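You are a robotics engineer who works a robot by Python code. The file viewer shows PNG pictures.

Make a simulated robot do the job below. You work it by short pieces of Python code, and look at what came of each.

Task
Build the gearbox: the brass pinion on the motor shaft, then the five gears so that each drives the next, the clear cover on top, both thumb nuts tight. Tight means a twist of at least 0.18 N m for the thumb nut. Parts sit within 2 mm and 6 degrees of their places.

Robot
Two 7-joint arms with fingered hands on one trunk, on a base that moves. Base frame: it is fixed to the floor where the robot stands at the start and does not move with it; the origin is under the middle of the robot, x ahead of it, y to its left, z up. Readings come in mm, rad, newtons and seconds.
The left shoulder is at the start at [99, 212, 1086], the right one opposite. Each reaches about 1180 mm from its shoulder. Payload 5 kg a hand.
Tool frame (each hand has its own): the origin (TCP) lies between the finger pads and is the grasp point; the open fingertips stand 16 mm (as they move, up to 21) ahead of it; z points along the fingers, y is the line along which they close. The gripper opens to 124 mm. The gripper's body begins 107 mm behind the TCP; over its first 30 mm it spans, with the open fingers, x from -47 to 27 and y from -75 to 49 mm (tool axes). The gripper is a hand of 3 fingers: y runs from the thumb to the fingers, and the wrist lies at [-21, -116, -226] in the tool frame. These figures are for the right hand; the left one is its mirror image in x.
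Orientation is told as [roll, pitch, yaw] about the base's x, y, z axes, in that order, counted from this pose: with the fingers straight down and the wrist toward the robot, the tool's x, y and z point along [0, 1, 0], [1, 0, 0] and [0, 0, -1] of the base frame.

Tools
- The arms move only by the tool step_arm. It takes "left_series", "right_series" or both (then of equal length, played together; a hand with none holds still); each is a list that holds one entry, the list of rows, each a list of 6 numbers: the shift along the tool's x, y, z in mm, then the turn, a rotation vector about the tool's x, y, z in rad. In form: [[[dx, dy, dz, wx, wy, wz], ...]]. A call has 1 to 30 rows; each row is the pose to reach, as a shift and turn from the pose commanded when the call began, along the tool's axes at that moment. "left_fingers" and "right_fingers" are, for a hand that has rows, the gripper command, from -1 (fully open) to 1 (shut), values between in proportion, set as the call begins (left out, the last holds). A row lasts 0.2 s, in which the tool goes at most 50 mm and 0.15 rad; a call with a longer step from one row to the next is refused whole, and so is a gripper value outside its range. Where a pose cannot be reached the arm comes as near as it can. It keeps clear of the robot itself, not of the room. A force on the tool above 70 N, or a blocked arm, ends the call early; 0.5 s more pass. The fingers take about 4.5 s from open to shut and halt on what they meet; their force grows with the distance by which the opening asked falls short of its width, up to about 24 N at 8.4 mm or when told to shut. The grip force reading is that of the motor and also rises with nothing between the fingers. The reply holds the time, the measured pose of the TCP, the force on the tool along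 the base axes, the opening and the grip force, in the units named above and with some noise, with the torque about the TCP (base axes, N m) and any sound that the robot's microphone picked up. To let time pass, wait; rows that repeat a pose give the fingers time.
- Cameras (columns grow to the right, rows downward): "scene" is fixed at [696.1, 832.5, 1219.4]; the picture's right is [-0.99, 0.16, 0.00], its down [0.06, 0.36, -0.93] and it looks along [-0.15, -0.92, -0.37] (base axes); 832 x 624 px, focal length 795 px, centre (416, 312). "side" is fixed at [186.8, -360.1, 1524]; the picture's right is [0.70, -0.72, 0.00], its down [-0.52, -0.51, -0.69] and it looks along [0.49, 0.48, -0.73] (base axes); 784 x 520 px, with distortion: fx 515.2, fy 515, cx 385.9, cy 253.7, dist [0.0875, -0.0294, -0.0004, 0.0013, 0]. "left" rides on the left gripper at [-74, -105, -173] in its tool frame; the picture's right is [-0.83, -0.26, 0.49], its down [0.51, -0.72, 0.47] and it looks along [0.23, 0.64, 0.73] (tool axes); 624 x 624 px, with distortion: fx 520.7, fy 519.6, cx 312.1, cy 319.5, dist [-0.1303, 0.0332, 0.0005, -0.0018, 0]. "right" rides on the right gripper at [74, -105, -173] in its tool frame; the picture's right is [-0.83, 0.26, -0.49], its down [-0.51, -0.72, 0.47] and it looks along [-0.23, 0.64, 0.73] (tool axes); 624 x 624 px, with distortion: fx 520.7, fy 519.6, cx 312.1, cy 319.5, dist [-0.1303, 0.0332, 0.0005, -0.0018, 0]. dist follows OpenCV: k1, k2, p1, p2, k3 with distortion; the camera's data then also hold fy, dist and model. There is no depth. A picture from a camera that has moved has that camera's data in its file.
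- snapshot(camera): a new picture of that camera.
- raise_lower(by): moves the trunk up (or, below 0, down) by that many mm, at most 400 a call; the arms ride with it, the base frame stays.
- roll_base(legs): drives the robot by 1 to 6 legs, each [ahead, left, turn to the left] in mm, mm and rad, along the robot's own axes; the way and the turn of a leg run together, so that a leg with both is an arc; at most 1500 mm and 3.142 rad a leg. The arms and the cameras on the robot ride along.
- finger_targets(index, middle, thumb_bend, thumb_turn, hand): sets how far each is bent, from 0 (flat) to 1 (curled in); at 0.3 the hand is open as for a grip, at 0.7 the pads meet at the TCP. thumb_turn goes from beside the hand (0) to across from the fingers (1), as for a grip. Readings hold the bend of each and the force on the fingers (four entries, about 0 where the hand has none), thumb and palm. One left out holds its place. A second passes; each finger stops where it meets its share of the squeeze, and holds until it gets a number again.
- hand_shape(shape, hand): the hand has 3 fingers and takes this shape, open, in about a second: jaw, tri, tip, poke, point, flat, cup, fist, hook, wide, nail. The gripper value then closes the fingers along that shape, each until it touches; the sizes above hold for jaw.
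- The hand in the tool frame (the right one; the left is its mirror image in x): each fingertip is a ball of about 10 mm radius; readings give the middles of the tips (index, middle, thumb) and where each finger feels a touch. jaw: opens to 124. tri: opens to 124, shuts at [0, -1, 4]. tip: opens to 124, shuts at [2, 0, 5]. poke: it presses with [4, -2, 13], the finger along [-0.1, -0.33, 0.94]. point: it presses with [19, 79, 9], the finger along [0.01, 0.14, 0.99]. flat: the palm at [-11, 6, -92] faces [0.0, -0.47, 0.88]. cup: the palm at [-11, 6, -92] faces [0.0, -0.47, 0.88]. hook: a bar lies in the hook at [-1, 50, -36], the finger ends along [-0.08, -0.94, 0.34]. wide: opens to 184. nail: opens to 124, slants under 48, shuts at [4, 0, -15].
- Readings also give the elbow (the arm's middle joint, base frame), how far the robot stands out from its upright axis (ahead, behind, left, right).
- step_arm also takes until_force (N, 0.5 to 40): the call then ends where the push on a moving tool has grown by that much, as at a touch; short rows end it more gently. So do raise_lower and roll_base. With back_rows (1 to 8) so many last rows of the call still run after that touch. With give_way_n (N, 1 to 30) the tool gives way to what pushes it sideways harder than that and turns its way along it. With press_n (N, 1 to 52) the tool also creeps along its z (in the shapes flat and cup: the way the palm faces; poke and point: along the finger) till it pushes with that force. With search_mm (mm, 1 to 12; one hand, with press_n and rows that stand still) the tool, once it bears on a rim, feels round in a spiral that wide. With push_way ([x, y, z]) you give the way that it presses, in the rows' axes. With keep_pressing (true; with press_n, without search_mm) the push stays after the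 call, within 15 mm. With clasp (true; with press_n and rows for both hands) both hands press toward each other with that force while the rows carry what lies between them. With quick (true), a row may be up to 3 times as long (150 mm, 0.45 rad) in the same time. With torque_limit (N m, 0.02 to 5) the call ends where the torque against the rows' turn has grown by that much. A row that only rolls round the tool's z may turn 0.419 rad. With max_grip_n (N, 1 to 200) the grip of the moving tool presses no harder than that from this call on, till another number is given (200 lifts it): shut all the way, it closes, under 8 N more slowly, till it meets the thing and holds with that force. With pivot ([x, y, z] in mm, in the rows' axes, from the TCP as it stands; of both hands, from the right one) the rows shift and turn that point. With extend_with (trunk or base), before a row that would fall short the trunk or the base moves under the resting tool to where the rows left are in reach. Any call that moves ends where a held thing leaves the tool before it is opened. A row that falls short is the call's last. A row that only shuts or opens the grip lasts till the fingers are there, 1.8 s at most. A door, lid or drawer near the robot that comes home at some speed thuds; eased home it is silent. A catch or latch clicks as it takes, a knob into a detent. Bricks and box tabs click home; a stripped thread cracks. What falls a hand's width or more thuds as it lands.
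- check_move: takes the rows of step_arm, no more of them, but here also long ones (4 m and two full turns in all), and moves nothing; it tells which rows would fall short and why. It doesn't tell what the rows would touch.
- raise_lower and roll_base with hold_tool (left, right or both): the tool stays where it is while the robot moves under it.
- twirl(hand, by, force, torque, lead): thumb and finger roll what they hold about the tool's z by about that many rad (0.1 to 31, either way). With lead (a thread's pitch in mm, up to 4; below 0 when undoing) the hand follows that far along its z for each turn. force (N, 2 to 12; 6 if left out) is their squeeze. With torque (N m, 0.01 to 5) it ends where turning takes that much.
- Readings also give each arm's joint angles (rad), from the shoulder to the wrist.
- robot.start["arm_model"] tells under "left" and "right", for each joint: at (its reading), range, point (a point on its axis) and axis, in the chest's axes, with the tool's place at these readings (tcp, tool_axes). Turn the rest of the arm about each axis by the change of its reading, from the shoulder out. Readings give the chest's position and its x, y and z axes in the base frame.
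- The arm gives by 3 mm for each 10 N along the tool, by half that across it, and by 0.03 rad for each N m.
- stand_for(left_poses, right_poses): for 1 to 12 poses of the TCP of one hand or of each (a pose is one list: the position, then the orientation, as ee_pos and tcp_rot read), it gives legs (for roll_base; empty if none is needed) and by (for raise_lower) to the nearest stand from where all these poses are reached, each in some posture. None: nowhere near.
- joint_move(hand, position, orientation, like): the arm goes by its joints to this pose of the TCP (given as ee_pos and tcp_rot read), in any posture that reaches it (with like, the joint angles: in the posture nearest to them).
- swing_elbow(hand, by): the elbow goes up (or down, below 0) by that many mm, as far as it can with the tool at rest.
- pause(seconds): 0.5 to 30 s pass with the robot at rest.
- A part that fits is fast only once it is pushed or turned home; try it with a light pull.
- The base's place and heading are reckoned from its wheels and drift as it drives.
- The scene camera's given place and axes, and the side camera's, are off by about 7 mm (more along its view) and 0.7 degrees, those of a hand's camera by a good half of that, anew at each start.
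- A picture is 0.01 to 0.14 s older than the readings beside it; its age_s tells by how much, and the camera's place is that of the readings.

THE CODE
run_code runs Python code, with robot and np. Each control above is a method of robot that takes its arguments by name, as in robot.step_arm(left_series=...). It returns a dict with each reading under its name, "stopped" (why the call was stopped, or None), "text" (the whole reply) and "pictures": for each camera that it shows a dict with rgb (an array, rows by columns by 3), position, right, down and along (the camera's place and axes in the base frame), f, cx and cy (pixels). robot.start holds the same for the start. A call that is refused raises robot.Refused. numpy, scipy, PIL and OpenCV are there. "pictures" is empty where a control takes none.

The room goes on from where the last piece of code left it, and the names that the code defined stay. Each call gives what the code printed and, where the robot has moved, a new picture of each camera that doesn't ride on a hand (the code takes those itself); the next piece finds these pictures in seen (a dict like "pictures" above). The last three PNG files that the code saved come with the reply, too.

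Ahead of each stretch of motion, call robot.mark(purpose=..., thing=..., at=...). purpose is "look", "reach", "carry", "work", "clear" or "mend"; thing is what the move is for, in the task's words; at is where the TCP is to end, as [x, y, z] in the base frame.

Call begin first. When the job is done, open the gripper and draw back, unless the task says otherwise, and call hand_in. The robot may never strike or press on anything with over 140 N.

Request:
begin()

```text
The code runs in /workdir/runs/start0.
time_s: 0.0
left_ee_pos: [581.0, 378.3, 1128.0]
left_tcp_rot: [-0.001, 0.0, -0.001]
left_wrist_force: [0.0, -0.1, -0.2]
left_torque: [0.01, 0.03, -0.04]
left_finger_gap: 123.7
left_gripper_force: 0.1
left_shape: jaw
left_bend: [0.3, 0.3, 0.3, 0.97]
left_finger forces: [0.1, 0.0, 0.0, 0.0, 0.0, 0.1]
left_fingertips: [[-9.4, 70.9, 4.1], [16.3, 71.2, 4.5], [0.4, -71.3, 1.3]]
left_joint angles: [1.709, 1.108, -0.22, 2.178, 1.347, -2.005, 0.71]
left_elbow: [308.7, 636.4, 1013.5]
right_ee_pos: [833.2, -164.8, 1023.7]
right_tcp_rot: [0.0, 0.001, 0.001]
right_wrist_force: [-0.5, 0.8, 0.4]
right_torque: [-0.01, 0.02, 0.01]
right_finger_gap: 123.8
right_gripper_force: 0.1
right_shape: jaw
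right_bend: [0.3, 0.3, 0.3, 0.97]
right_finger forces: [0.1, 0.0, 0.1, 0.0, 0.0, 0.1]
right_fingertips: [[9.0, 70.9, 4.3], [-16.5, 72.1, 5.4], [0.1, -71.9, 2.3]]
right_joint angles: [2.035, 0.702, -0.984, 1.763, -2.152, 1.669, -2.292]
right_elbow: [480.8, -494.6, 1042.5]
trunk travel left (down, up): [-275.0, 289.0]
robot x, y, heading: [0.7, -0.6, 0.002]
stands out: [930.0, 297.0, 733.0, 593.0]
chest position: [82.5, 0.5, 1097.8]
chest axes: [[0.8072, 0.0, -0.5902], [0.0, 1.0, 0.0], [0.5902, 0.0, 0.8072]]
at 0 s; pictures: scene, side
```

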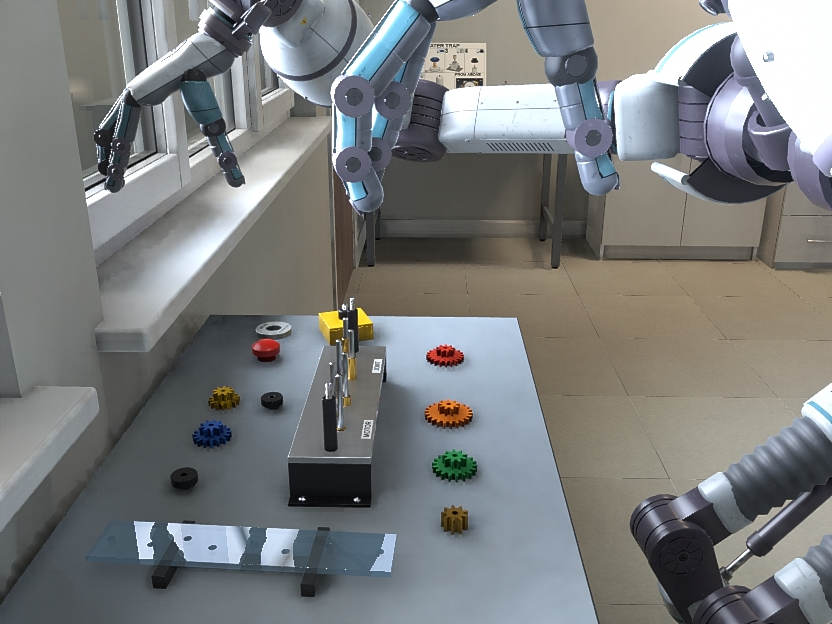

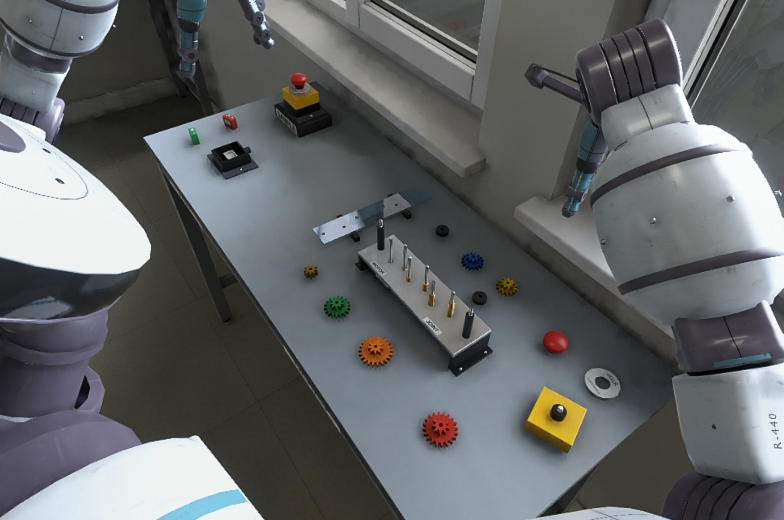

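```python
import cv2, json
from PIL import Image
print(robot.start.keys())
print(robot.start['arm_model'])
P0=robot.start['pictures']
for k,v in P0.items(): print(k,{a:b for a,b in v.items() if a!='rgb'})
def save(img,name): Image.fromarray(np.asarray(img).astype(np.uint8)).save(name)
def crop(p,box,s,name):
    im=p['rgb'] if isinstance(p,dict) else p
    c=im[box[1]:box[3],box[0]:box[2]]
    save(cv2.resize(c,None,fx=s,fy=s,interpolation=cv2.INTER_CUBIC),name)
crop(P0['side'],(290,170,630,470),4,'a.png')
crop(P0['scene'],(70,280,510,610),3,'b.png')
r=robot.snapshot(camera='right'); print(r.keys()); l=robot.snapshot(camera='left')
save(np.hstack([l['pictures']['left']['rgb'],r['pictures']['right']['rgb']]),'c.png')
```

```text
dict_keys(['stopped', 'text', 'time_s', 'left_ee_pos', 'left_tcp_rot', 'left_wrist_force', 'left_torque', 'left_finger_gap', 'left_gripper_force', 'left_shape', 'left_bend', 'left_finger forces', 'left_fingertips', 'left_joint angles', 'left_elbow', 'right_ee_pos', 'right_tcp_rot', 'right_wrist_force', 'right_torque', 'right_finger_gap', 'right_gripper_force', 'right_shape', 'right_bend', 'right_finger forces', 'right_fingertips', 'right_joint angles', 'right_elbow', 'trunk travel left (down, up)', 'robot x, y, heading', 'stands out', 'chest position', 'chest axes', 'pictures', 'arm_model'])
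{'left': {'at': [1.70815, 1.10863, -0.22044, 2.17835, 1.34739, -2.00451, 0.70983], 'range': [[-1.15192, 2.96706], [-0.40143, 2.56563], [-2.56563, 2.56563], [0.03491, 2.51327], [-2.86234, 2.86234], [-2.00713, 2.00713], [-3.00197, 3.00197]], 'point': [[20.0, 127.9, 0.0], [20.0, 211.7, 0.0], [83.4, 340.2, 8.8], [233.5, 636.4, 64.9], [219.1, 577.3, 197.4], [158.2, 399.8, 431.8], [210.9, 399.8, 415.9]], 'axis': [[0.0, -1.0, 0.0], [-0.1369, 0.0, 0.9906], [-0.4417, -0.8951, -0.0611], [0.8951, -0.4352, -0.097], [0.2027, 0.591, -0.7808], [-0.1888, -0.7588, -0.6234], [-0.9571, 0.0001, 0.2898]], 'slides': [False, False, False, False, False, False, False], 'tcp': [384.8, 378.4, 318.1], 'tool_axes': [[-0.0001, 1.0, -0.0005], [0.8075, 0.0004, 0.5899], [0.5899, -0.0004, -0.8075]]}, 'right': {'at': [2.03558, 0.70127, -0.98402, 1.76331, -2.15199, 1.66784, -2.29127], 'range': [[-1.15192, 2.96706], [-0.40143, 2.56563], [-2.56563, 2.56563], [0.03491, 2.51327], [-2.86234, 2.86234], [-2.00713, 2.00713], [-3.00197, 3.00197]], 'point': [[20.0, -128.0, 0.0], [20.0, -211.7, 0.0], [118.0, -304.3, 49.1], [355.0, -497.6, 190.2], [394.4, -410.2, 300.2], [423.6, -185.7, 497.4], [476.2, -185.7, 481.5]], 'axis': [[0.0, -1.0, 0.0], [0.4482, 0.0, -0.8939], [0.6829, -0.6452, 0.3425], [-0.6926, -0.423, 0.5842], [0.0971, 0.7479, 0.6566], [-0.2171, 0.6598, -0.7194], [0.9573, 0.0, -0.2889]], 'slides': [False, False, False, False, False, False, False], 'tcp': [650.2, -164.3, 383.8], 'tool_axes': [[0.0, 1.0, 0.0], [0.8069, -0.0001, 0.5907], [0.5907, 0.0, -0.8069]]}}
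scene {'position': array([ 696.1,  832.5, 1219.4]), 'right': array([-0.9873,  0.159 ,  0.    ]), 'down': array([ 0.0584,  0.3627, -0.9301]), 'along': array([-0.1479, -0.9182, -0.3674]), 'f': 795.0, 'cx': 416.0, 'cy': 312.0, 'age_s': 0.057}
right {'position': array([ 727.9,  -90.6, 1197.7]), 'right': array([ 0.2601, -0.8305,  0.4925]), 'down': array([-0.7211, -0.5063, -0.473 ]), 'along': array([ 0.6422, -0.2321, -0.7307]), 'f': 520.7, 'cx': 312.1, 'cy': 319.5, 'fy': 519.6, 'dist': array([-0.1303,  0.0332,  0.0005, -0.0018,  0.    ]), 'model': 'radial', 'age_s': 0.041}
left {'position': array([ 477.4,  304.8, 1300.4]), 'right': array([-0.2632, -0.83  , -0.4918]), 'down': array([-0.721 ,  0.5079, -0.4712]), 'along': array([ 0.6409,  0.2306, -0.7321]), 'f': 520.7, 'cx': 312.1, 'cy': 319.5, 'fy': 519.6, 'dist': array([-0.1303,  0.0332,  0.0005, -0.0018,  0.    ]), 'model': 'radial', 'age_s': 0.049}
side {'position': array([ 186.8, -360.1, 1524. ]), 'right': array([ 0.6983, -0.7158,  0.    ]), 'down': array([-0.5209, -0.5082, -0.6859]), 'along': array([ 0.4909,  0.479 , -0.7277]), 'f': 515.2, 'cx': 385.9, 'cy': 253.7, 'fy': 515.0, 'dist': array([ 0.0875, -0.0294, -0.0004,  0.0013,  0.    ]), 'model': 'radial', 'age_s': 0.08}
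dict_keys(['stopped', 'text', 'taken', 'pictures'])
at 0 s; pictures: a.png, b.png, c.png
```

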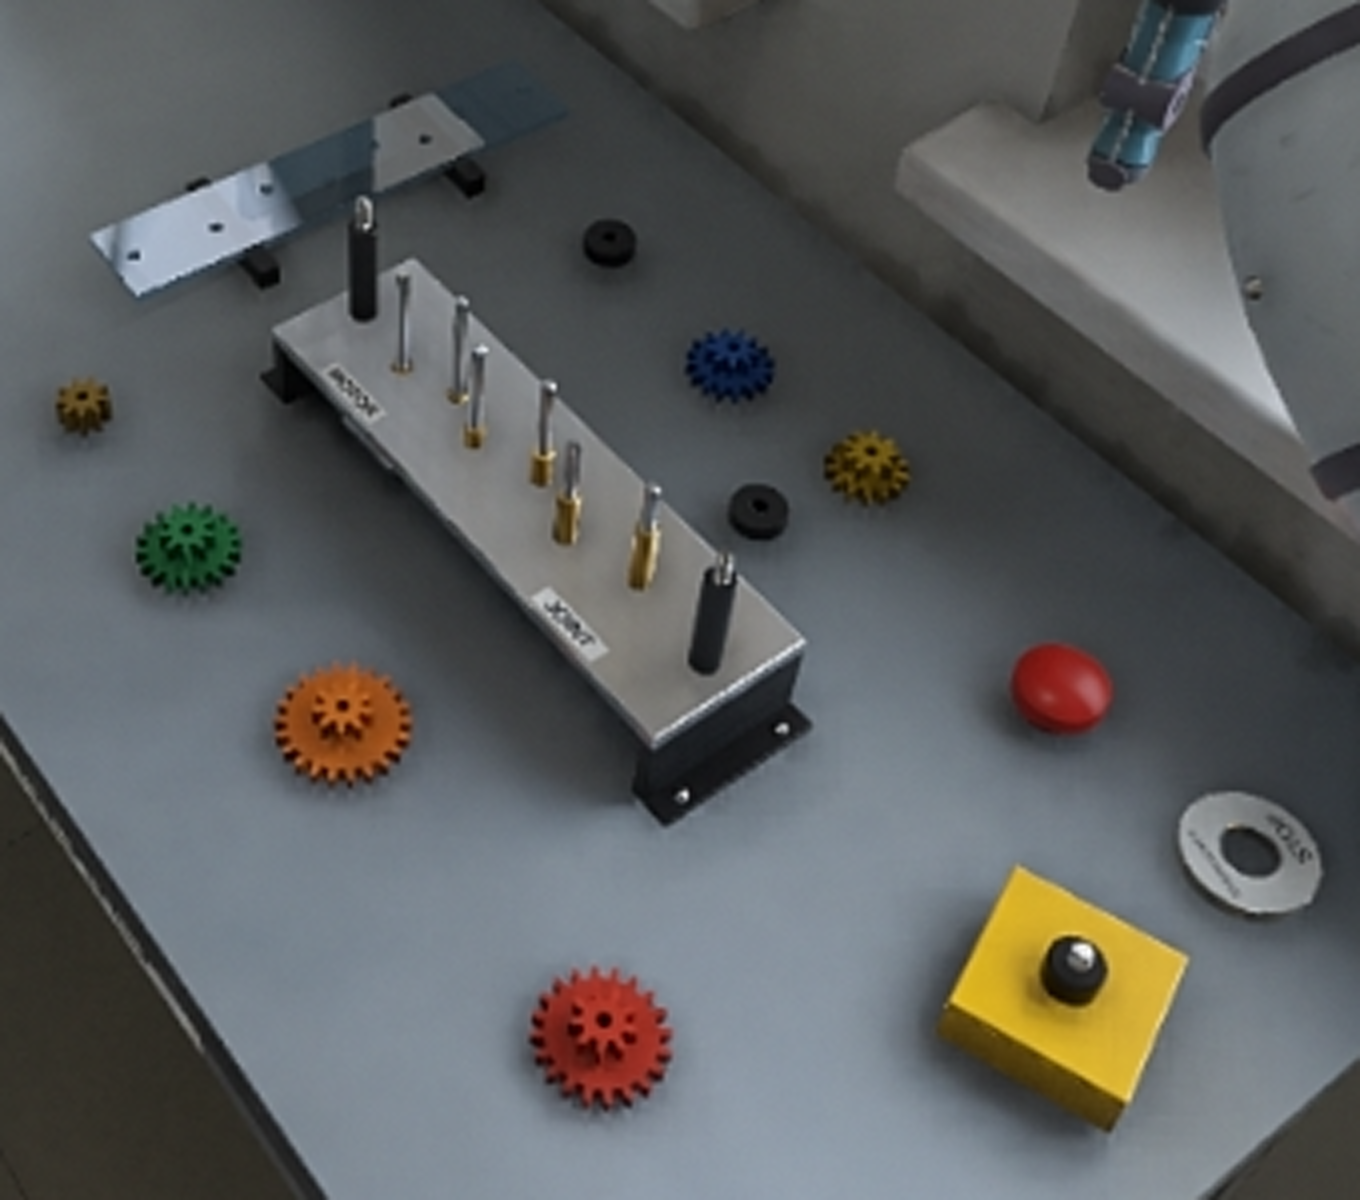

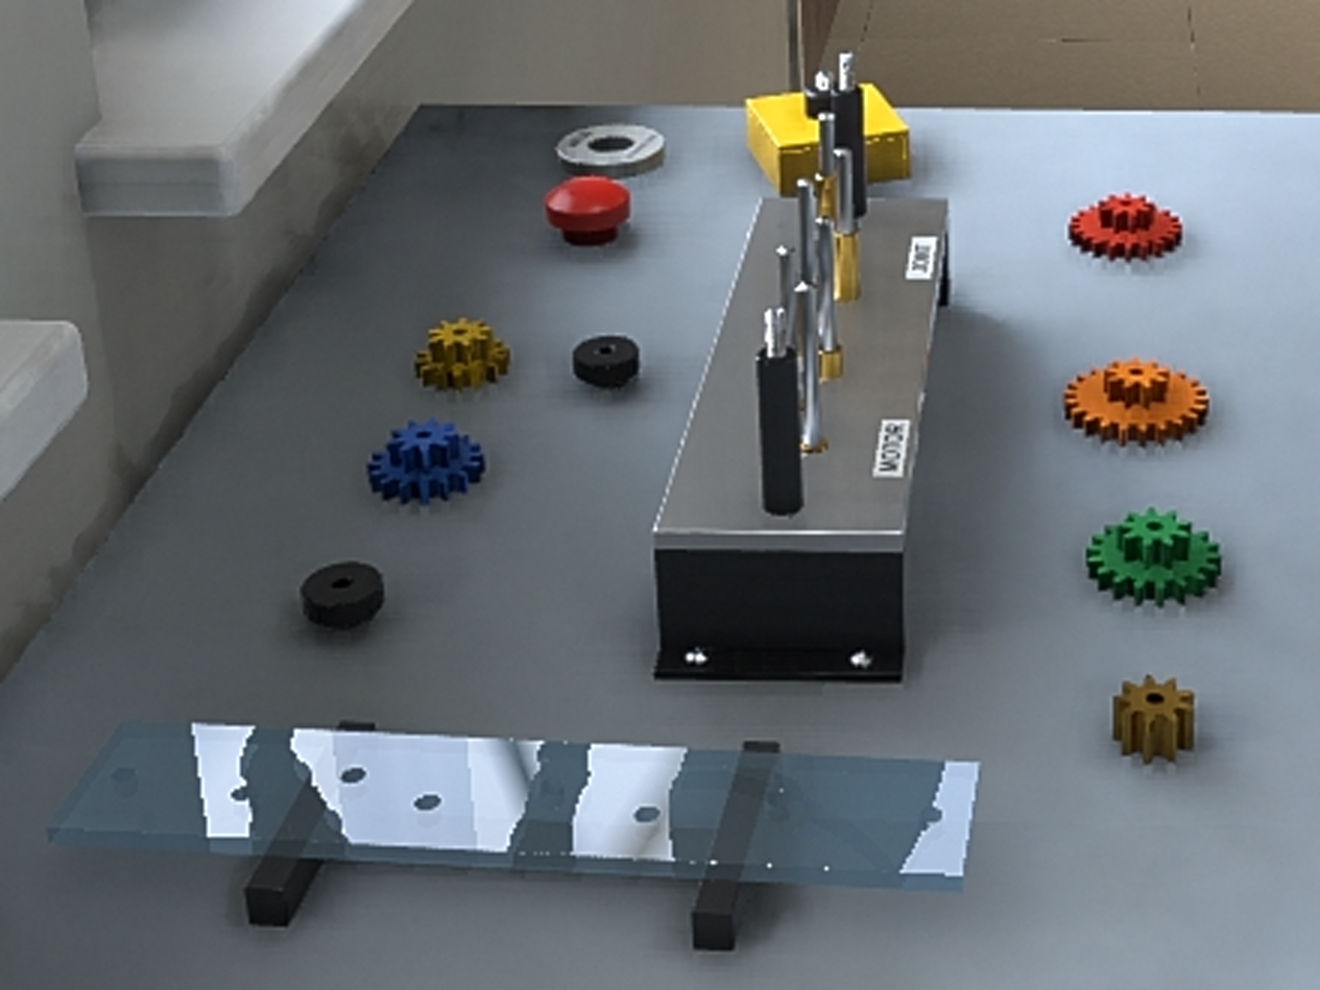

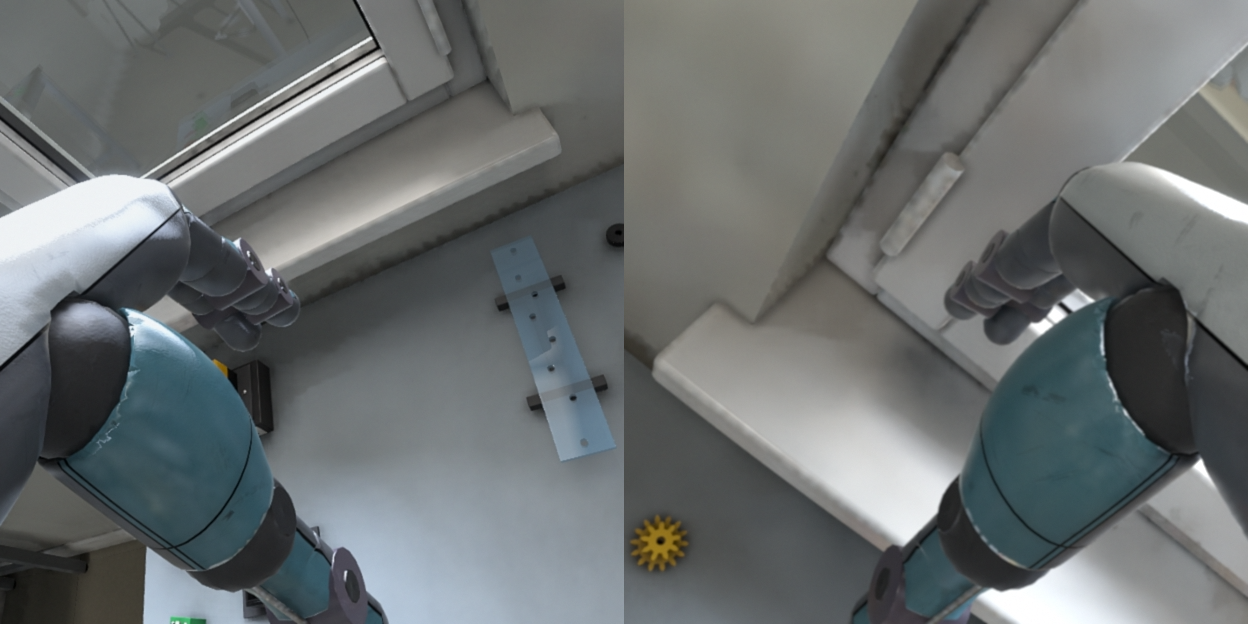

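```python
from scipy.spatial.transform import Rotation as Rot
from scipy.optimize import least_squares
def camK(p):
    return np.array([[p['f'],0,p['cx']],[0,p.get('fy',p['f']),p['cy']],[0,0,1.]]), np.array(p.get('dist',np.zeros(5)),float)
def camR(p): return np.array([p['right'],p['down'],p['along']],float)
def ray(p,uv):
    K,d=camK(p)
    n=cv2.undistortPointsIter(np.array([[uv]],float),K,d,None,None,(3,50,1e-9))[0,0]
    v=camR(p).T@np.array([n[0],n[1],1.]); return np.array(p['position'],float),v/np.linalg.norm(v)
def proj(p,X):
    K,d=camK(p); X=np.atleast_2d(X).astype(float)
    c=(X-p['position'])@camR(p).T
    uv,_=cv2.projectPoints(c,np.zeros(3),np.zeros(3),K,d); return uv[:,0]
def onz(p,uv,z):
    o,v=ray(p,uv); return o+v*(z-o[2])/v[2]
def tri(obs):
    A=np.zeros((3,3));b=np.zeros(3)
    for p,uv in obs:
        o,v=ray(p,uv);M=np.eye(3)-np.outer(v,v);A+=M;b+=M@o
    X=np.linalg.solve(A,b)
    return X,[float(np.linalg.norm(np.cross(X-ray(p,uv)[0],ray(p,uv)[1]))) for p,uv in obs]
def avgsnap(cam,n=6):
    ps=[robot.snapshot(camera=cam)['pictures'][cam] for i in range(n)]
    p=dict(ps[0]); p['rgb']=np.mean([q['rgb'].astype(float) for q in ps],0).round().astype(np.uint8)
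    for k in ['position','right','down','along']: p[k]=np.mean([q[k] for q in ps],0)
    return p
def cropg(p,box,s,name=None,gamma=1.0,pts=None,step=10):
    im=p['rgb'] if isinstance(p,dict) else p
    c=im[box[1]:box[3],box[0]:box[2]]
    c=cv2.resize(c,None,fx=s,fy=s,interpolation=cv2.INTER_CUBIC)
    c=(255*(c/255.)**gamma).astype(np.uint8).copy()
    for x in range((box[0]+step-1)//step*step,box[2],step):
        X=int((x-box[0]+.5)*s); cv2.line(c,(X,0),(X,8),(255,255,0),1); cv2.putText(c,str(x),(X-12,20),0,0.35,(255,255,0),1)
    for y in range((box[1]+step-1)//step*step,box[3],step):
        Y=int((y-box[1]+.5)*s); cv2.line(c,(0,Y),(8,Y),(255,255,0),1); cv2.putText(c,str(y),(10,Y+4),0,0.35,(255,255,0),1)
    if pts is not None:
        for u,v in pts:
            cv2.drawMarker(c,(int(round((u-box[0]+.5)*s-.5)),int(round((v-box[1]+.5)*s-.5))),(255,0,255),cv2.MARKER_CROSS,5,1)
    if name: save(c,name)
    return c
S0=avgsnap('side',8); C0=avgsnap('scene',8); L0=avgsnap('left',6); R0=avgsnap('right',6)
cropg(S0,(350,205,500,380),7,'a.png',0.8)
cropg(C0,(280,285,400,515),6,'b.png',0.8)
cropg(L0,(470,215,624,475),5,'c.png',0.8)
```

```text
at 0 s; pictures: a.png, b.png, c.png
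```

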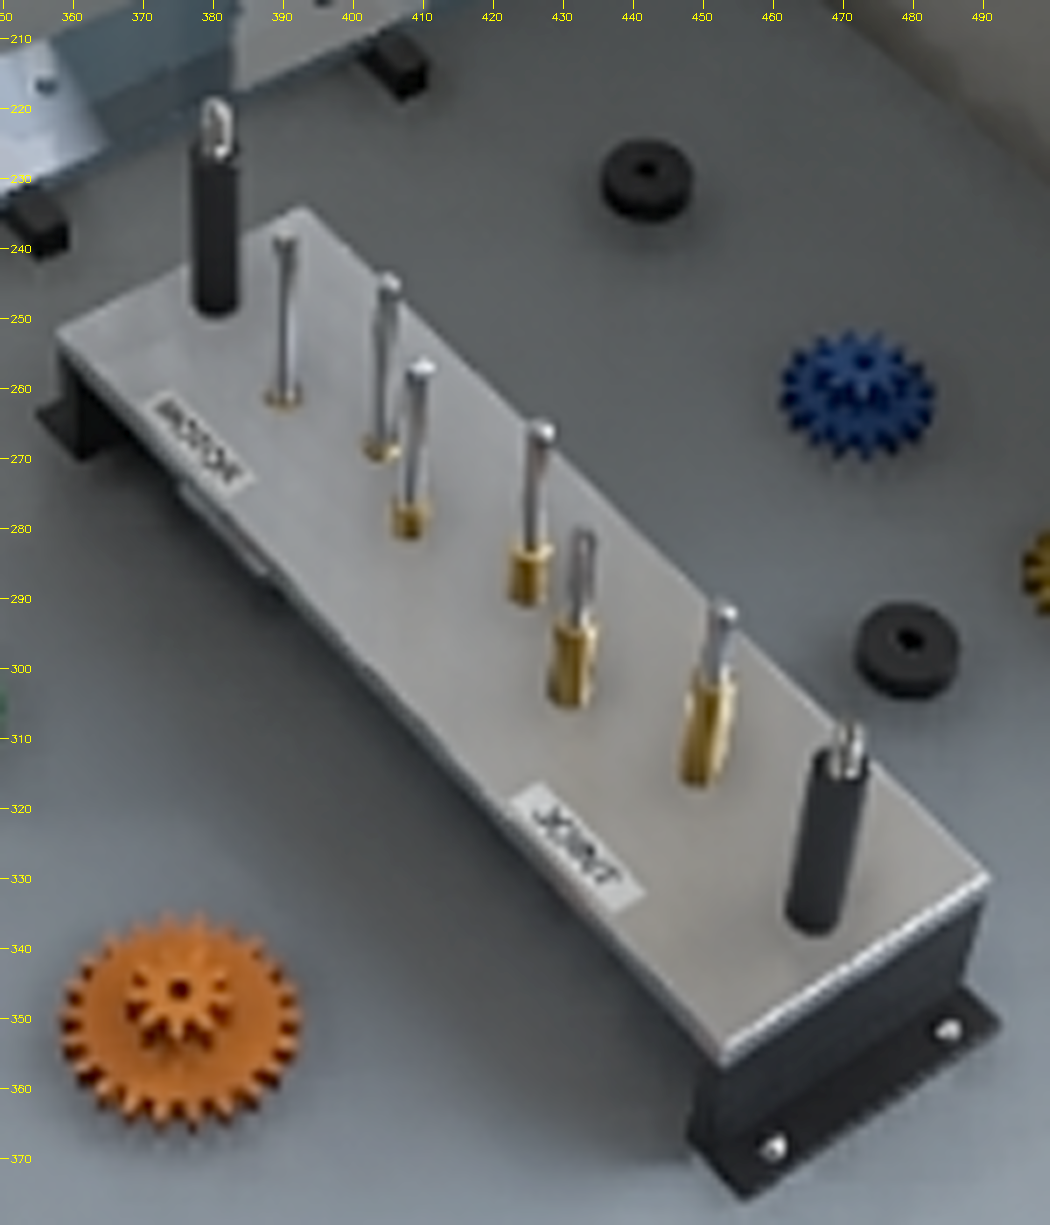

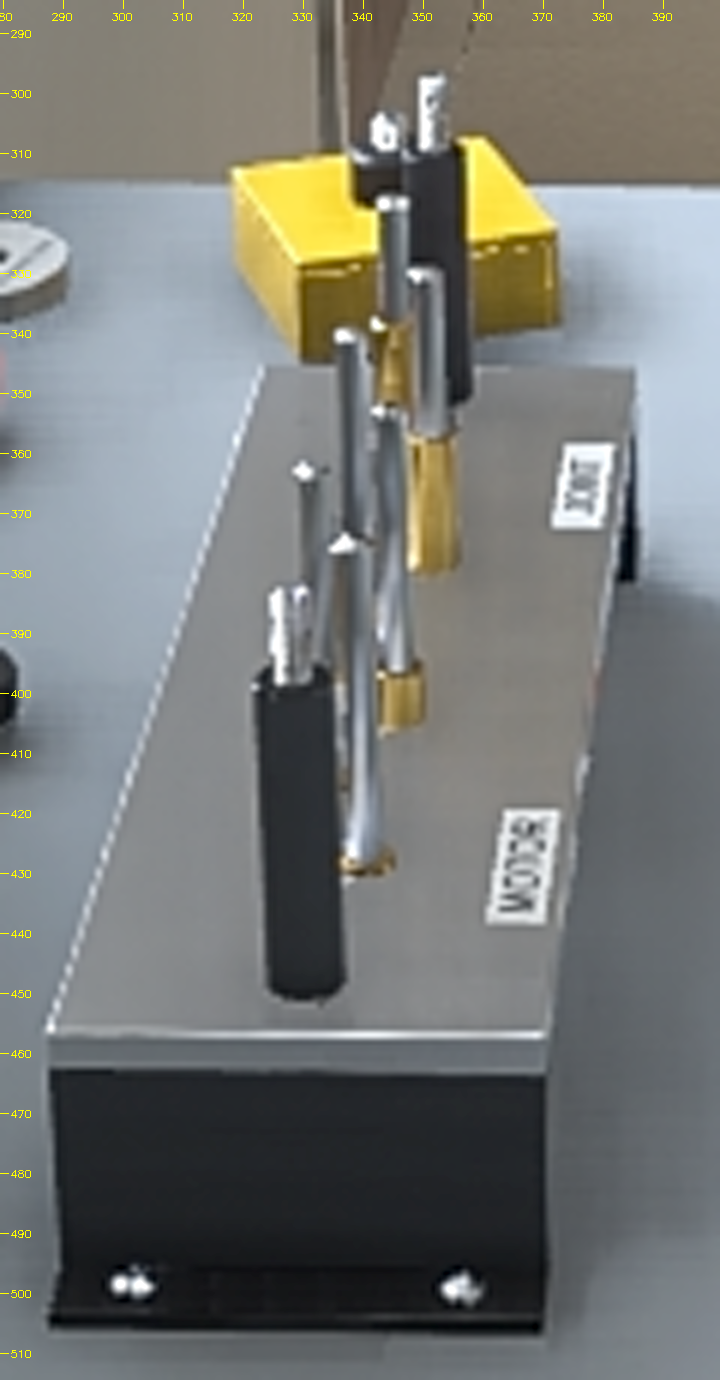

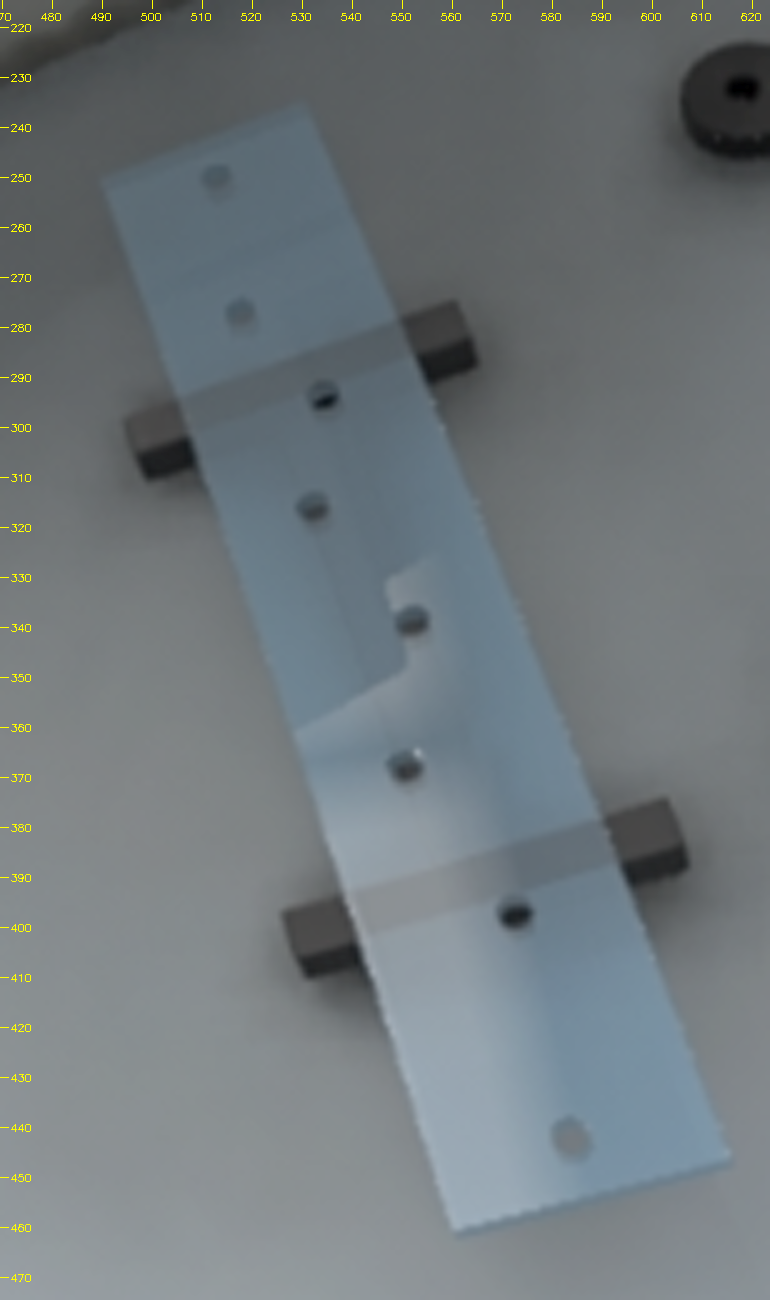

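```python
cropg(S0,(295,175,535,375),6,'a.png',0.7)
cropg(C0,(75,370,305,600),6,'b.png',0.7)
cropg(C0,(280,335,500,605),5,'c.png',0.7)
```

```text
at 0 s; pictures: a.png, b.png, c.png
```

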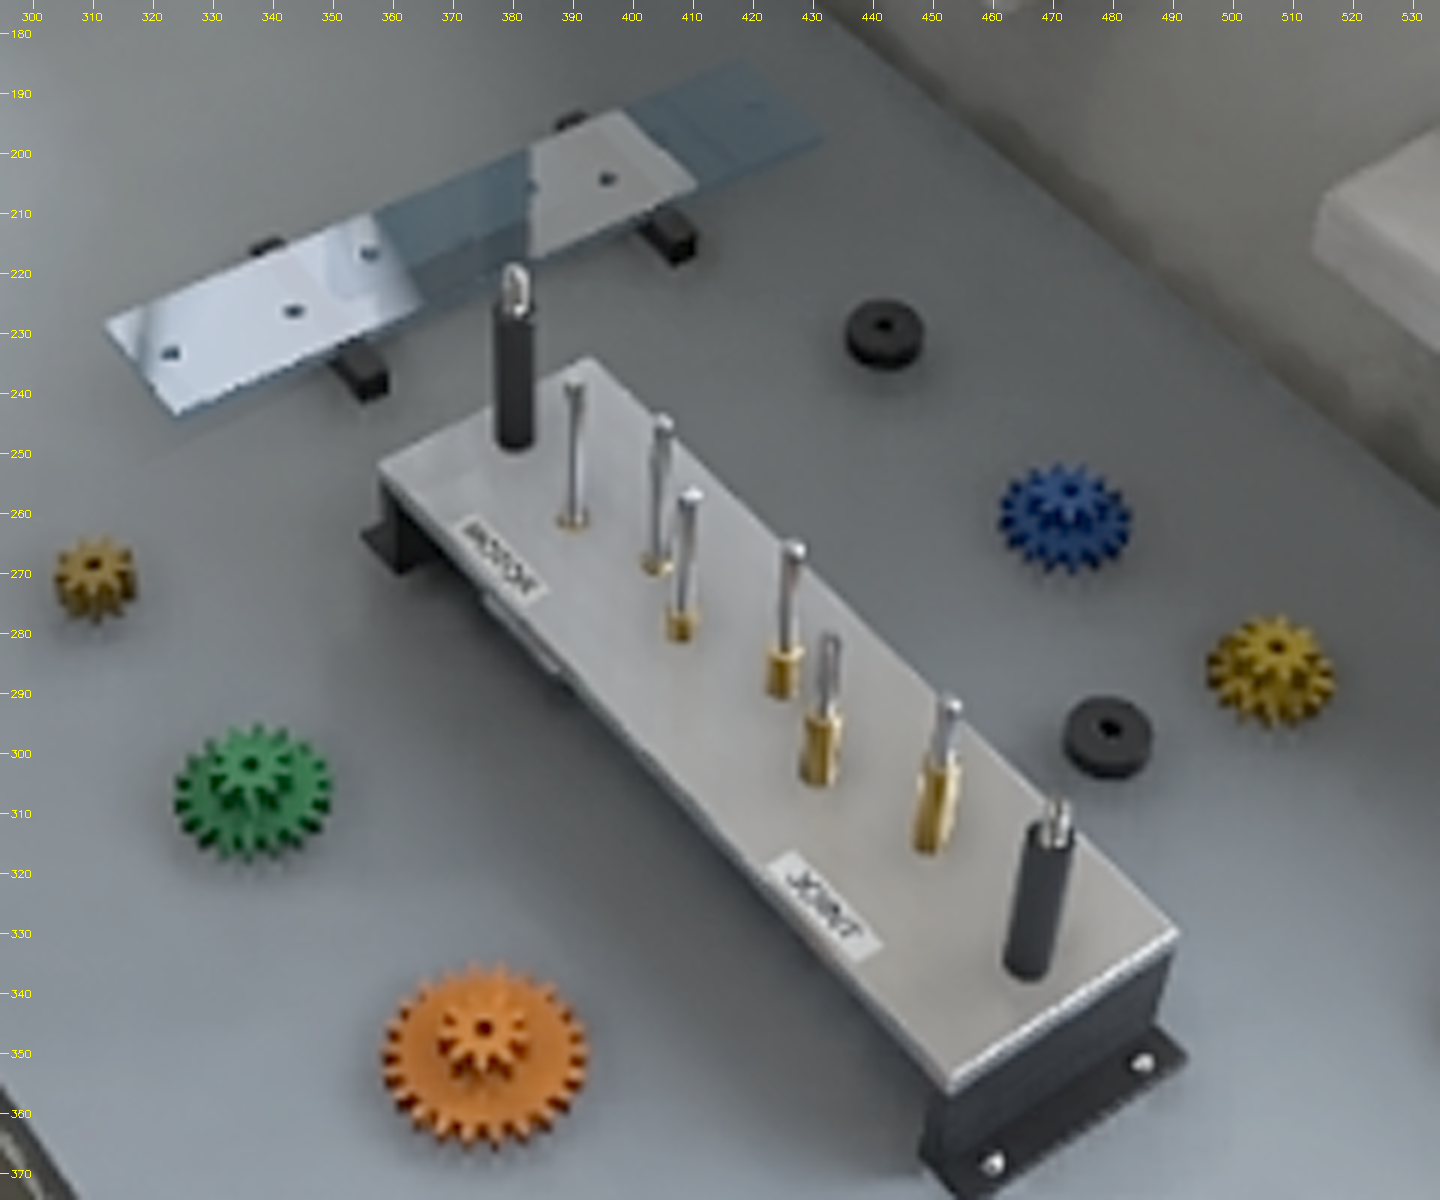

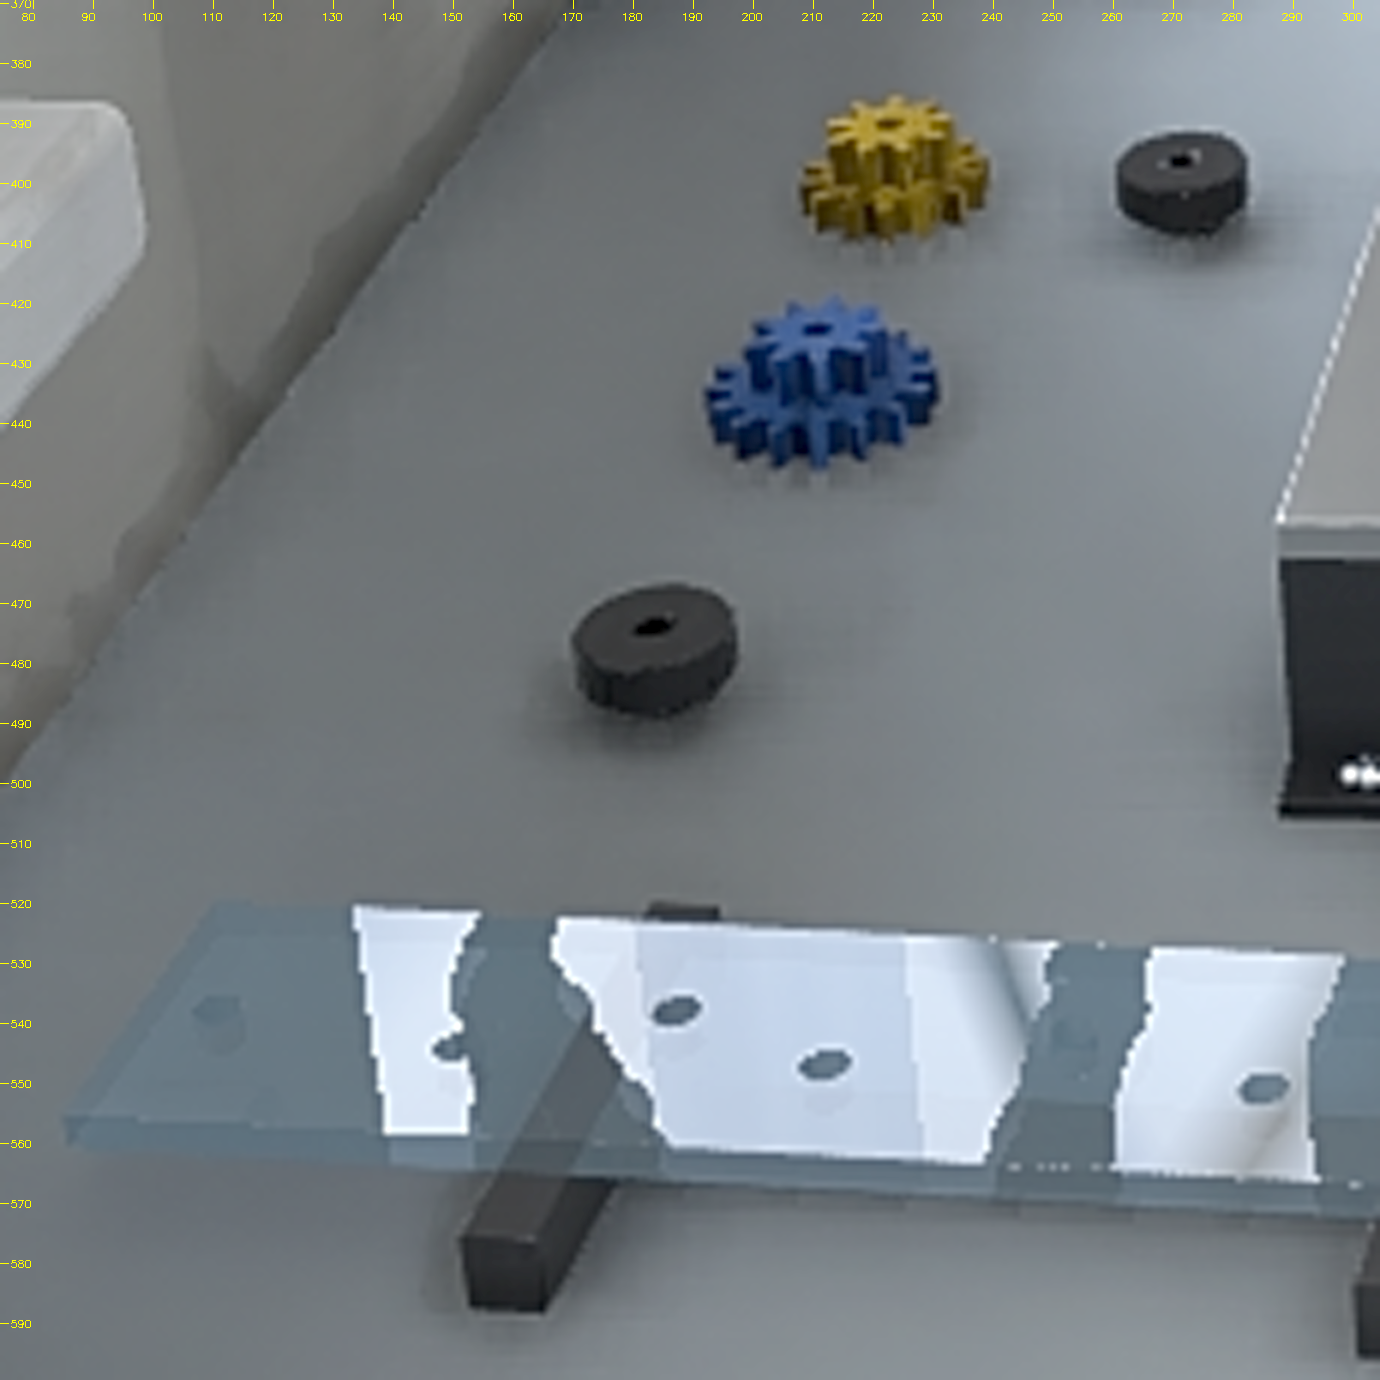

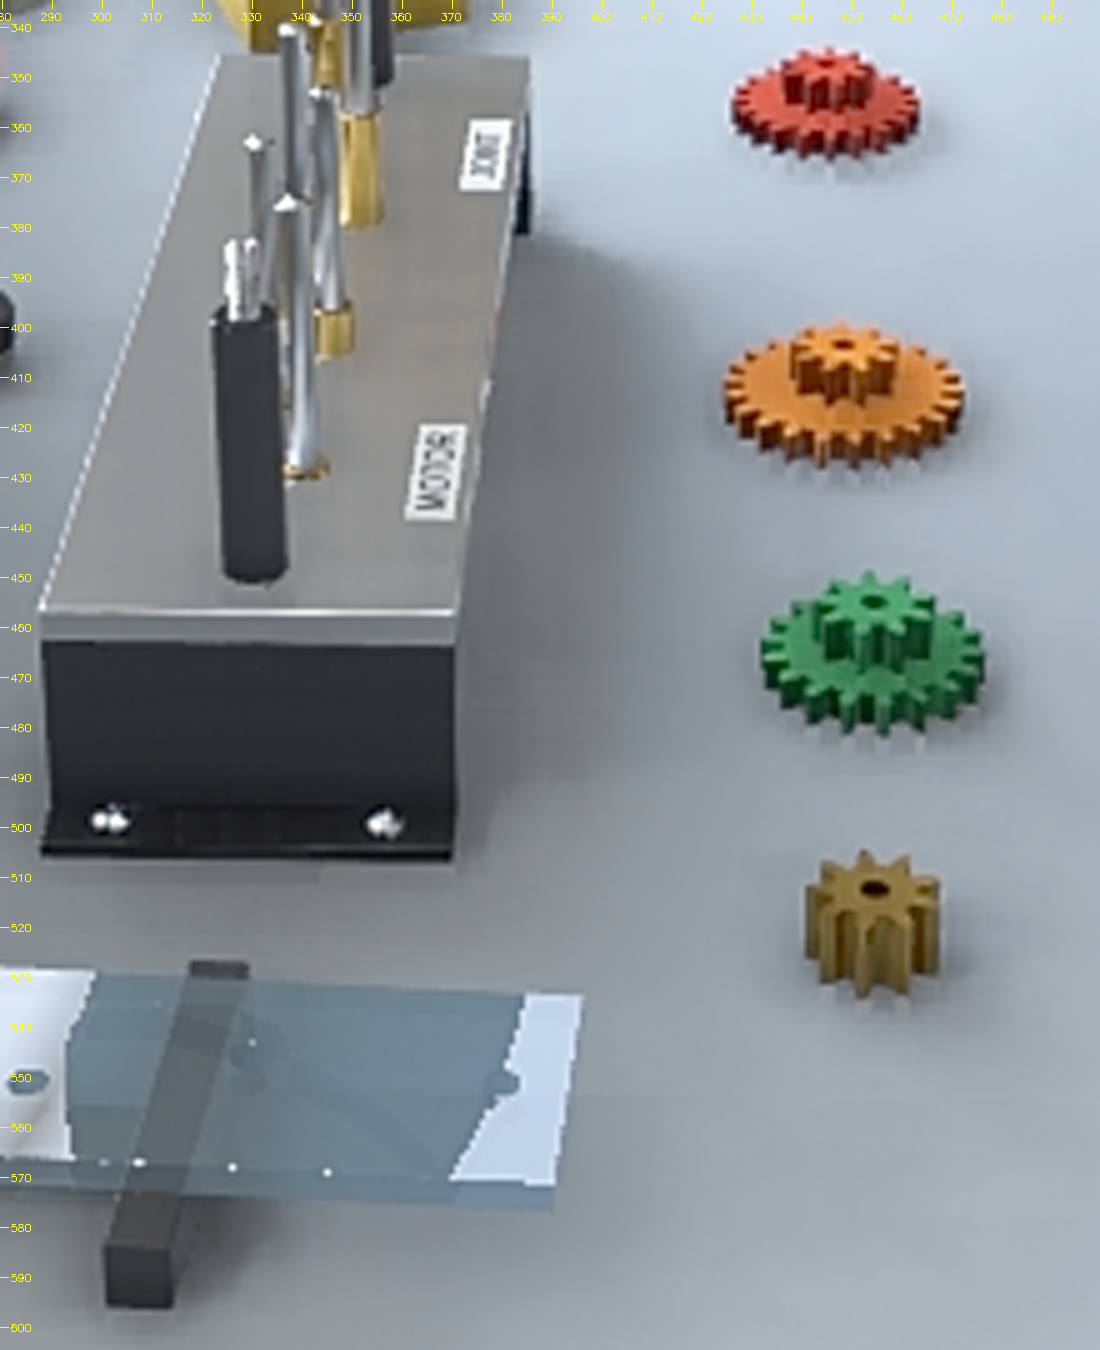

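```python
def px(box,s,x,y): return (box[0]+(x+.5)/s-.5, box[1]+(y+.5)/s-.5)
s7=lambda x,y:px((350,205),7,x,y); s6=lambda x,y:px((295,175),6,x,y); s4=lambda x,y:px((290,170),4,x,y)
c6=lambda x,y:px((280,285),6,x,y); c6b=lambda x,y:px((75,370),6,x,y); c5=lambda x,y:px((280,335),5,x,y); c3=lambda x,y:px((70,280),3,x,y)
l5=lambda x,y:px((470,215),5,x,y)
IM={'S0':S0,'C0':C0,'L0':L0,'R0':R0}
OBS={
'pA':{'S0':s7(216,105),'C0':c6(289,592)},
'pB':{'S0':s7(851,729),'C0':c6(432,78)},
's0':{'S0':s7(286,241),'C0':c6(345,542)},
's1':{'S0':s7(390,281),'C0':c6(305,470)},
's2':{'S0':s7(422,367),'C0':c6(386,411)},
's3':{'S0':s7(542,430),'C0':c6(347,334)},
's4':{'S0':s7(585,536),'C0':c6(423,273)},
's5':{'S0':s7(726,609),'C0':c6(393,201)},
'cA1':{'S0':s7(57,335),'C0':c6(549,1035)},
'cA2':{'S0':s7(303,205),'C0':c6(48,1032)},
'cB1':{'S0':s7(722,1056),'C0':c6(636,369)},
'cB2':{'S0':s7(990,876),'C0':c6(262,366)},
'brass':{'S0':s6(93,564),'C0':c5(874,888)},
'green':{'S0':s6(250,764),'C0':c5(874,601)},
'orange':{'S0':s6(484,1028),'C0':c5(843,344)},
'red':{'S0':s4(604,1020),'C0':c5(827,63)},
'blue':{'S0':s6(1070,490),'C0':c6b(817,329)},
'yellow':{'S0':s6(1277,646),'C0':c6b(889,123),'R0':(660.5-624,540.5)},
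'nut1':{'S0':s6(884,325),'C0':c6b(653,626),'L0':l5(742,88)},
'nut2':{'S0':s6(1110,728),'C0':c6b(1181,160)},
'k1':{'S0':s6(105,323),'C0':c5(555,1183),'L0':l5(455,1230)},
'k2':{'S0':s6(176,414),'C0':c5(583,996),'L0':l5(732,1157)},
'k3':{'S0':s6(827,136),'C0':c6b(215,901),'L0':l5(305,102)},
'k4':{'S0':s6(741,58),'C0':c6b(63,1117),'L0':l5(102,179)},
'hB':{'S0':s6(170,353),'C0':c5(503,1083),'L0':l5(571,1136)},
'h5':{'S0':s6(293,311),'L0':l5(515,912)},
'h4':{'S0':s6(370,254),'C0':c6b(1263,1087),'L0':l5(405,765)},
'h2':{'S0':s6(531,188),'C0':c6b(824,1064),'L0':l5(313,505)},
'h1':{'S0':s6(607,179),'C0':c6b(676,1010),'L0':l5(323,394)},
'h0':{'C0':c6b(455,1048),'L0':l5(240,311)},
'hA':{'S0':s6(755,107),'C0':c6b(216,1009),'L0':l5(216,177)},
'ring':{'S0':s4(1249,850),'C0':c3(611,144)},
}
for k,o in OBS.items():
    X,e=tri([(IM[c],uv) for c,uv in o.items()]); print(k,X.round(1),np.round(e,1))
def adj(p,d):
    q=dict(p); Rm=Rot.from_rotvec(d[3:6]).as_matrix()
    q['position']=np.array(p['position'])+d[:3]
    for k in ['right','down','along']: q[k]=Rm@np.array(p[k])
    return q
names=list(OBS); cams=list(IM)
def res(x):
    r=[]
    cs={c:adj(IM[c],x[6*i:6*i+6]) for i,c in enumerate(cams)}
    for i,c in enumerate(cams):
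        k=1 if c[0] in 'SC' else .6
        r+=list(x[6*i:6*i+3]/(4.5*k))+list(x[6*i+3:6*i+6]/(0.008*k))
    Xs=x[6*len(cams):].reshape(-1,3); D=dict(zip(names,Xs))
    for n,X in D.items():
        for c,uv in OBS[n].items(): r+=list((proj(cs[c],X)[0]-uv)/0.35)
    for g in [['pA','pB'],['s%d'%i for i in range(6)],['cA1','cA2','cB1','cB2'],['green','orange','red','blue','yellow'],['nut1','nut2'],['k1','k2','k3','k4','hB','h5','h4','h2','h1','h0','hA']]:
        z=np.array([D[n][2] for n in g]); r+=list((z-z.mean())/0.1)
    return np.array(r)
x0=np.r_[np.zeros(6*len(cams)),np.concatenate([tri([(IM[c],uv) for c,uv in OBS[n].items()])[0] for n in names])]
sol=least_squares(res,x0,x_scale='jac'); print(sol.cost, sol.x[:24].reshape(-1,6).round(4))
W=dict(zip(names,sol.x[24:].reshape(-1,3)))
for n in names: print(n,W[n].round(1))
ch=['pA']+['s%d'%i for i in range(6)]+['pB']
print([round(np.linalg.norm((W[a]-W[b])[:2]),1) for a,b in zip(ch,ch[1:])])
CA={c:adj(IM[c],sol.x[6*i:6*i+6]) for i,c in enumerate(cams)}
W['h3']=onz(CA['L0'],l5(412,619),W['h2'][2])
ch=['hA']+['h%d'%i for i in range(6)]+['hB']
print([round(np.linalg.norm((W[a]-W[b])[:2]),1) for a,b in zip(ch,ch[1:])])
```

```text
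pA [674.6 135.1 874.1] [4.7 4.7]
pB [ 630.9 -109.2  870.1] [4.7 4.7]
s0 [661.8  95.3 862. ] [3. 3.]
s1 [667.9  65.5 862.8] [4.2 4.2]
s2 [652.   40.1 861.7] [4.5 4.5]
s3 [656.6   4.5 862. ] [4.5 4.5]
s4 [639.5 -24.7 860.9] [4. 4.]
s5 [643.5 -63.4 861.6] [5.4 5.4]
cA1 [635.5 157.8 800.3] [3.5 3.5]
cA2 [717.5 143.5 801.2] [4.7 4.7]
cB1 [ 586.9 -117.4  795.6] [3.7 3.7]
cB2 [ 668.8 -132.   796.8] [5.2 5.2]
brass [562.2 216.4 767.9] [2.1 2.1]
green [542.  117.8 768.6] [2.4 2.4]
orange [ 5.255e+02 -5.000e-01  7.665e+02] [2.9 2.9]
red [ 496.6 -170.4  763.8] [3.5 3.5]
blue [805.2   6.9 769.5] [5.5 5.5]
yellow [793.9 -84.7 768.6] [8.4 5.4 6.9]
nut1 [822.   99.2 766.8] [7.9 4.9 6.5]
nut2 [737.6 -61.5 764.3] [5.3 5.3]
k1 [629.6 290.3 772.7] [7.2 4.1 7.8]
k2 [618.  239.8 772.1] [7.2 4.4 7.8]
k3 [879.7 176.7 771.5] [8.3 4.  6. ]
k4 [890.6 228.  772.6] [8.2 4.1 6.5]
hB [635.3 262.7 772.8] [7.4 4.3 8. ]
h5 [673.4 243.6 785.1] [5.3 5.3]
h4 [717.9 249.6 773.1] [7.4 3.9 7.3]
h2 [782.3 233.5 772.8] [8. 4. 7.]
h1 [805.3 217.1 772.8] [7.9 4.  6.6]
h0 [837.3 215.5 763. ] [0.9 0.9]
hA [873.4 205.7 772.4] [7.9 3.9 6.4]
ring [ 737.7 -307.2  755.4] [6. 6.]
25.971776640605793 [[-2.2409e+00 -1.4733e+00 -2.6927e+00 -2.6000e-03  5.4000e-03  1.1000e-03]
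 [-4.0050e+00  7.7970e-01  3.1645e+00 -8.6000e-03  3.7000e-03  8.0000e-04]
 [ 1.7175e+00 -4.0920e-01 -2.4840e-01  3.0000e-04 -2.5000e-03 -3.4000e-03]
 [ 5.3090e-01  6.5900e-01  7.8400e-02  9.0000e-04 -7.0000e-04  1.0000e-04]]
pA [665.8 125.3 877.1]
pB [ 621.9 -116.9  877.1]
s0 [653.6  85.9 866.8]
s1 [659.2  56.1 866.8]
s2 [643.1  31.1 866.8]
s3 [647.8  -4.5 866.8]
s4 [630.7 -33.4 866.8]
s5 [634.5 -71.8 866.9]
cA1 [626.6 147.9 803.5]
cA2 [708.9 134.2 803.5]
cB1 [ 577.9 -125.2  803.5]
cB2 [ 659.7 -139.3  803.5]
brass [553.3 206.  770.8]
green [533.  107.6 773.2]
orange [516.4  -9.8 773.2]
red [ 487.8 -177.8  773.2]
blue [796.5  -0.8 773.2]
yellow [788.6 -87.9 773.2]
nut1 [817.   95.2 769.6]
nut2 [728.7 -69.1 769.6]
k1 [625.2 285.6 774.6]
k2 [613.5 235.3 774.6]
k3 [874.2 173.2 774.6]
k4 [885.8 223.6 774.6]
hB [630.8 257.9 774.6]
h5 [674.8 243.2 774.6]
h4 [713.5 244.7 774.7]
h2 [777.6 228.9 774.6]
h1 [800.6 212.6 774.7]
h0 [831.9 216.3 774.6]
hA [868.6 201.4 774.6]
ring [ 728.3 -312.   763.8]
[np.float64(41.2), np.float64(30.4), np.float64(29.8), np.float64(35.9), np.float64(33.6), np.float64(38.5), np.float64(46.9)]
[np.float64(39.7), np.float64(31.5), np.float64(28.2), np.float64(35.9), np.float64(33.8), np.float64(38.7), np.float64(46.3)]
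at 0 s; pictures: none, as the robot has not moved
```

```python
def rect(p,c,z,half,s,gamma=0.8):
    # top view: image right = -y, image up = +x
    n=int(2*half*s); g=(np.arange(n)+.5)/s-half
    U,V=np.meshgrid(g,g); X=np.stack([c[0]-V,c[1]-U,np.full_like(U,z)],-1).reshape(-1,3)
    uv=projf(p,X).reshape(n,n,2).astype(np.float32)
    o=cv2.remap(p['rgb'],uv[...,0],uv[...,1],cv2.INTER_CUBIC)
    return (255*(o/255.)**gamma).astype(np.uint8)
def projf(p,X):
    K,d=camK(p); c=(np.atleast_2d(X)-p['position'])@camR(p).T
    x=c[:,0]/c[:,2];y=c[:,1]/c[:,2];r2=x*x+y*y;k=1+d[0]*r2+d[1]*r2*r2+d[4]*r2**3
    xd=x*k+2*d[2]*x*y+d[3]*(r2+2*x*x); yd=y*k+d[2]*(r2+2*y*y)+2*d[3]*x*y
    return np.stack([K[0,0]*xd+K[0,2],K[1,1]*yd+K[1,2]],1)
ims=[]
NT={'brass':9,'yellow':14,'blue':16,'green':18,'red':20,'orange':22}
for n in NT:
    im=rect(CA['S0'],W[n],W[n][2]-(10 if n!='brass' else 0),36,6).copy()
    cv2.circle(im,(216,216),int((NT[n]+2)*1.25*6),(255,255,255),1); ims.append(im)
save(np.vstack([np.hstack(ims[:3]),np.hstack(ims[3:])]),'a.png')
cropg(C0,(320,0,640,230),4,'b.png',0.8,step=20)
print('sill',tri([(CA['S0'],s4(900,152)),(CA['C0'],c3(232,152)),(CA['R0'],(653-624,365))]))
print('sill far',onz(CA['C0'],(331,125),955),onz(CA['C0'],(97,389),955),onz(CA['C0'],(97,328),955))
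print('foot',tri([(CA['S0'],s7(745,1200)),(CA['C0'],c6(640,575))]),tri([(CA['S0'],s7(35,414)),(CA['C0'],c6(544,1322))]))
print('block',tri([(CA['L0'],l5(283,912)),(CA['C0'],c5(171,1246))]),tri([(CA['L0'],l5(689,868)),(CA['S0'],s6(368,404))]))
ims=[]
for n in ['brass','yellow','blue','green','red','orange','nut1','nut2']:
    u,v=projf(CA['C0'],W[n])[0].round().astype(int); ims.append(cropg(C0,(u-28,v-14,u+28,v+32),7,None,0.7))
save(np.vstack([np.hstack(ims[:4]),np.hstack(ims[4:])]),'c.png')
```

```text
sill (array([858.75600649, -32.0894798 , 880.94995263]), [0.3893823631843924, 0.738835795642328, 0.4296949049617599])
sill far [  585.25418364 -1124.96076855   955.        ] [842.46340089 268.3967745  955.        ] [867.94345042 142.31330146 955.        ]
foot (array([ 578.31683429, -135.77190467,  748.7667017 ]), [1.7849510720396493, 1.7849510720398445]) (array([629.65832454, 162.70609872, 757.48469336]), [0.20675434944172594, 0.20675434944181928])
block (array([694.58198641, 283.25709041, 771.06232248]), [5.042922919813445, 5.042922919813303]) (array([673.61562101, 206.8940166 , 754.81373193]), [0.9455178886957011, 0.9455178886956769])
at 0 s; pictures: a.png, b.png, c.png
```

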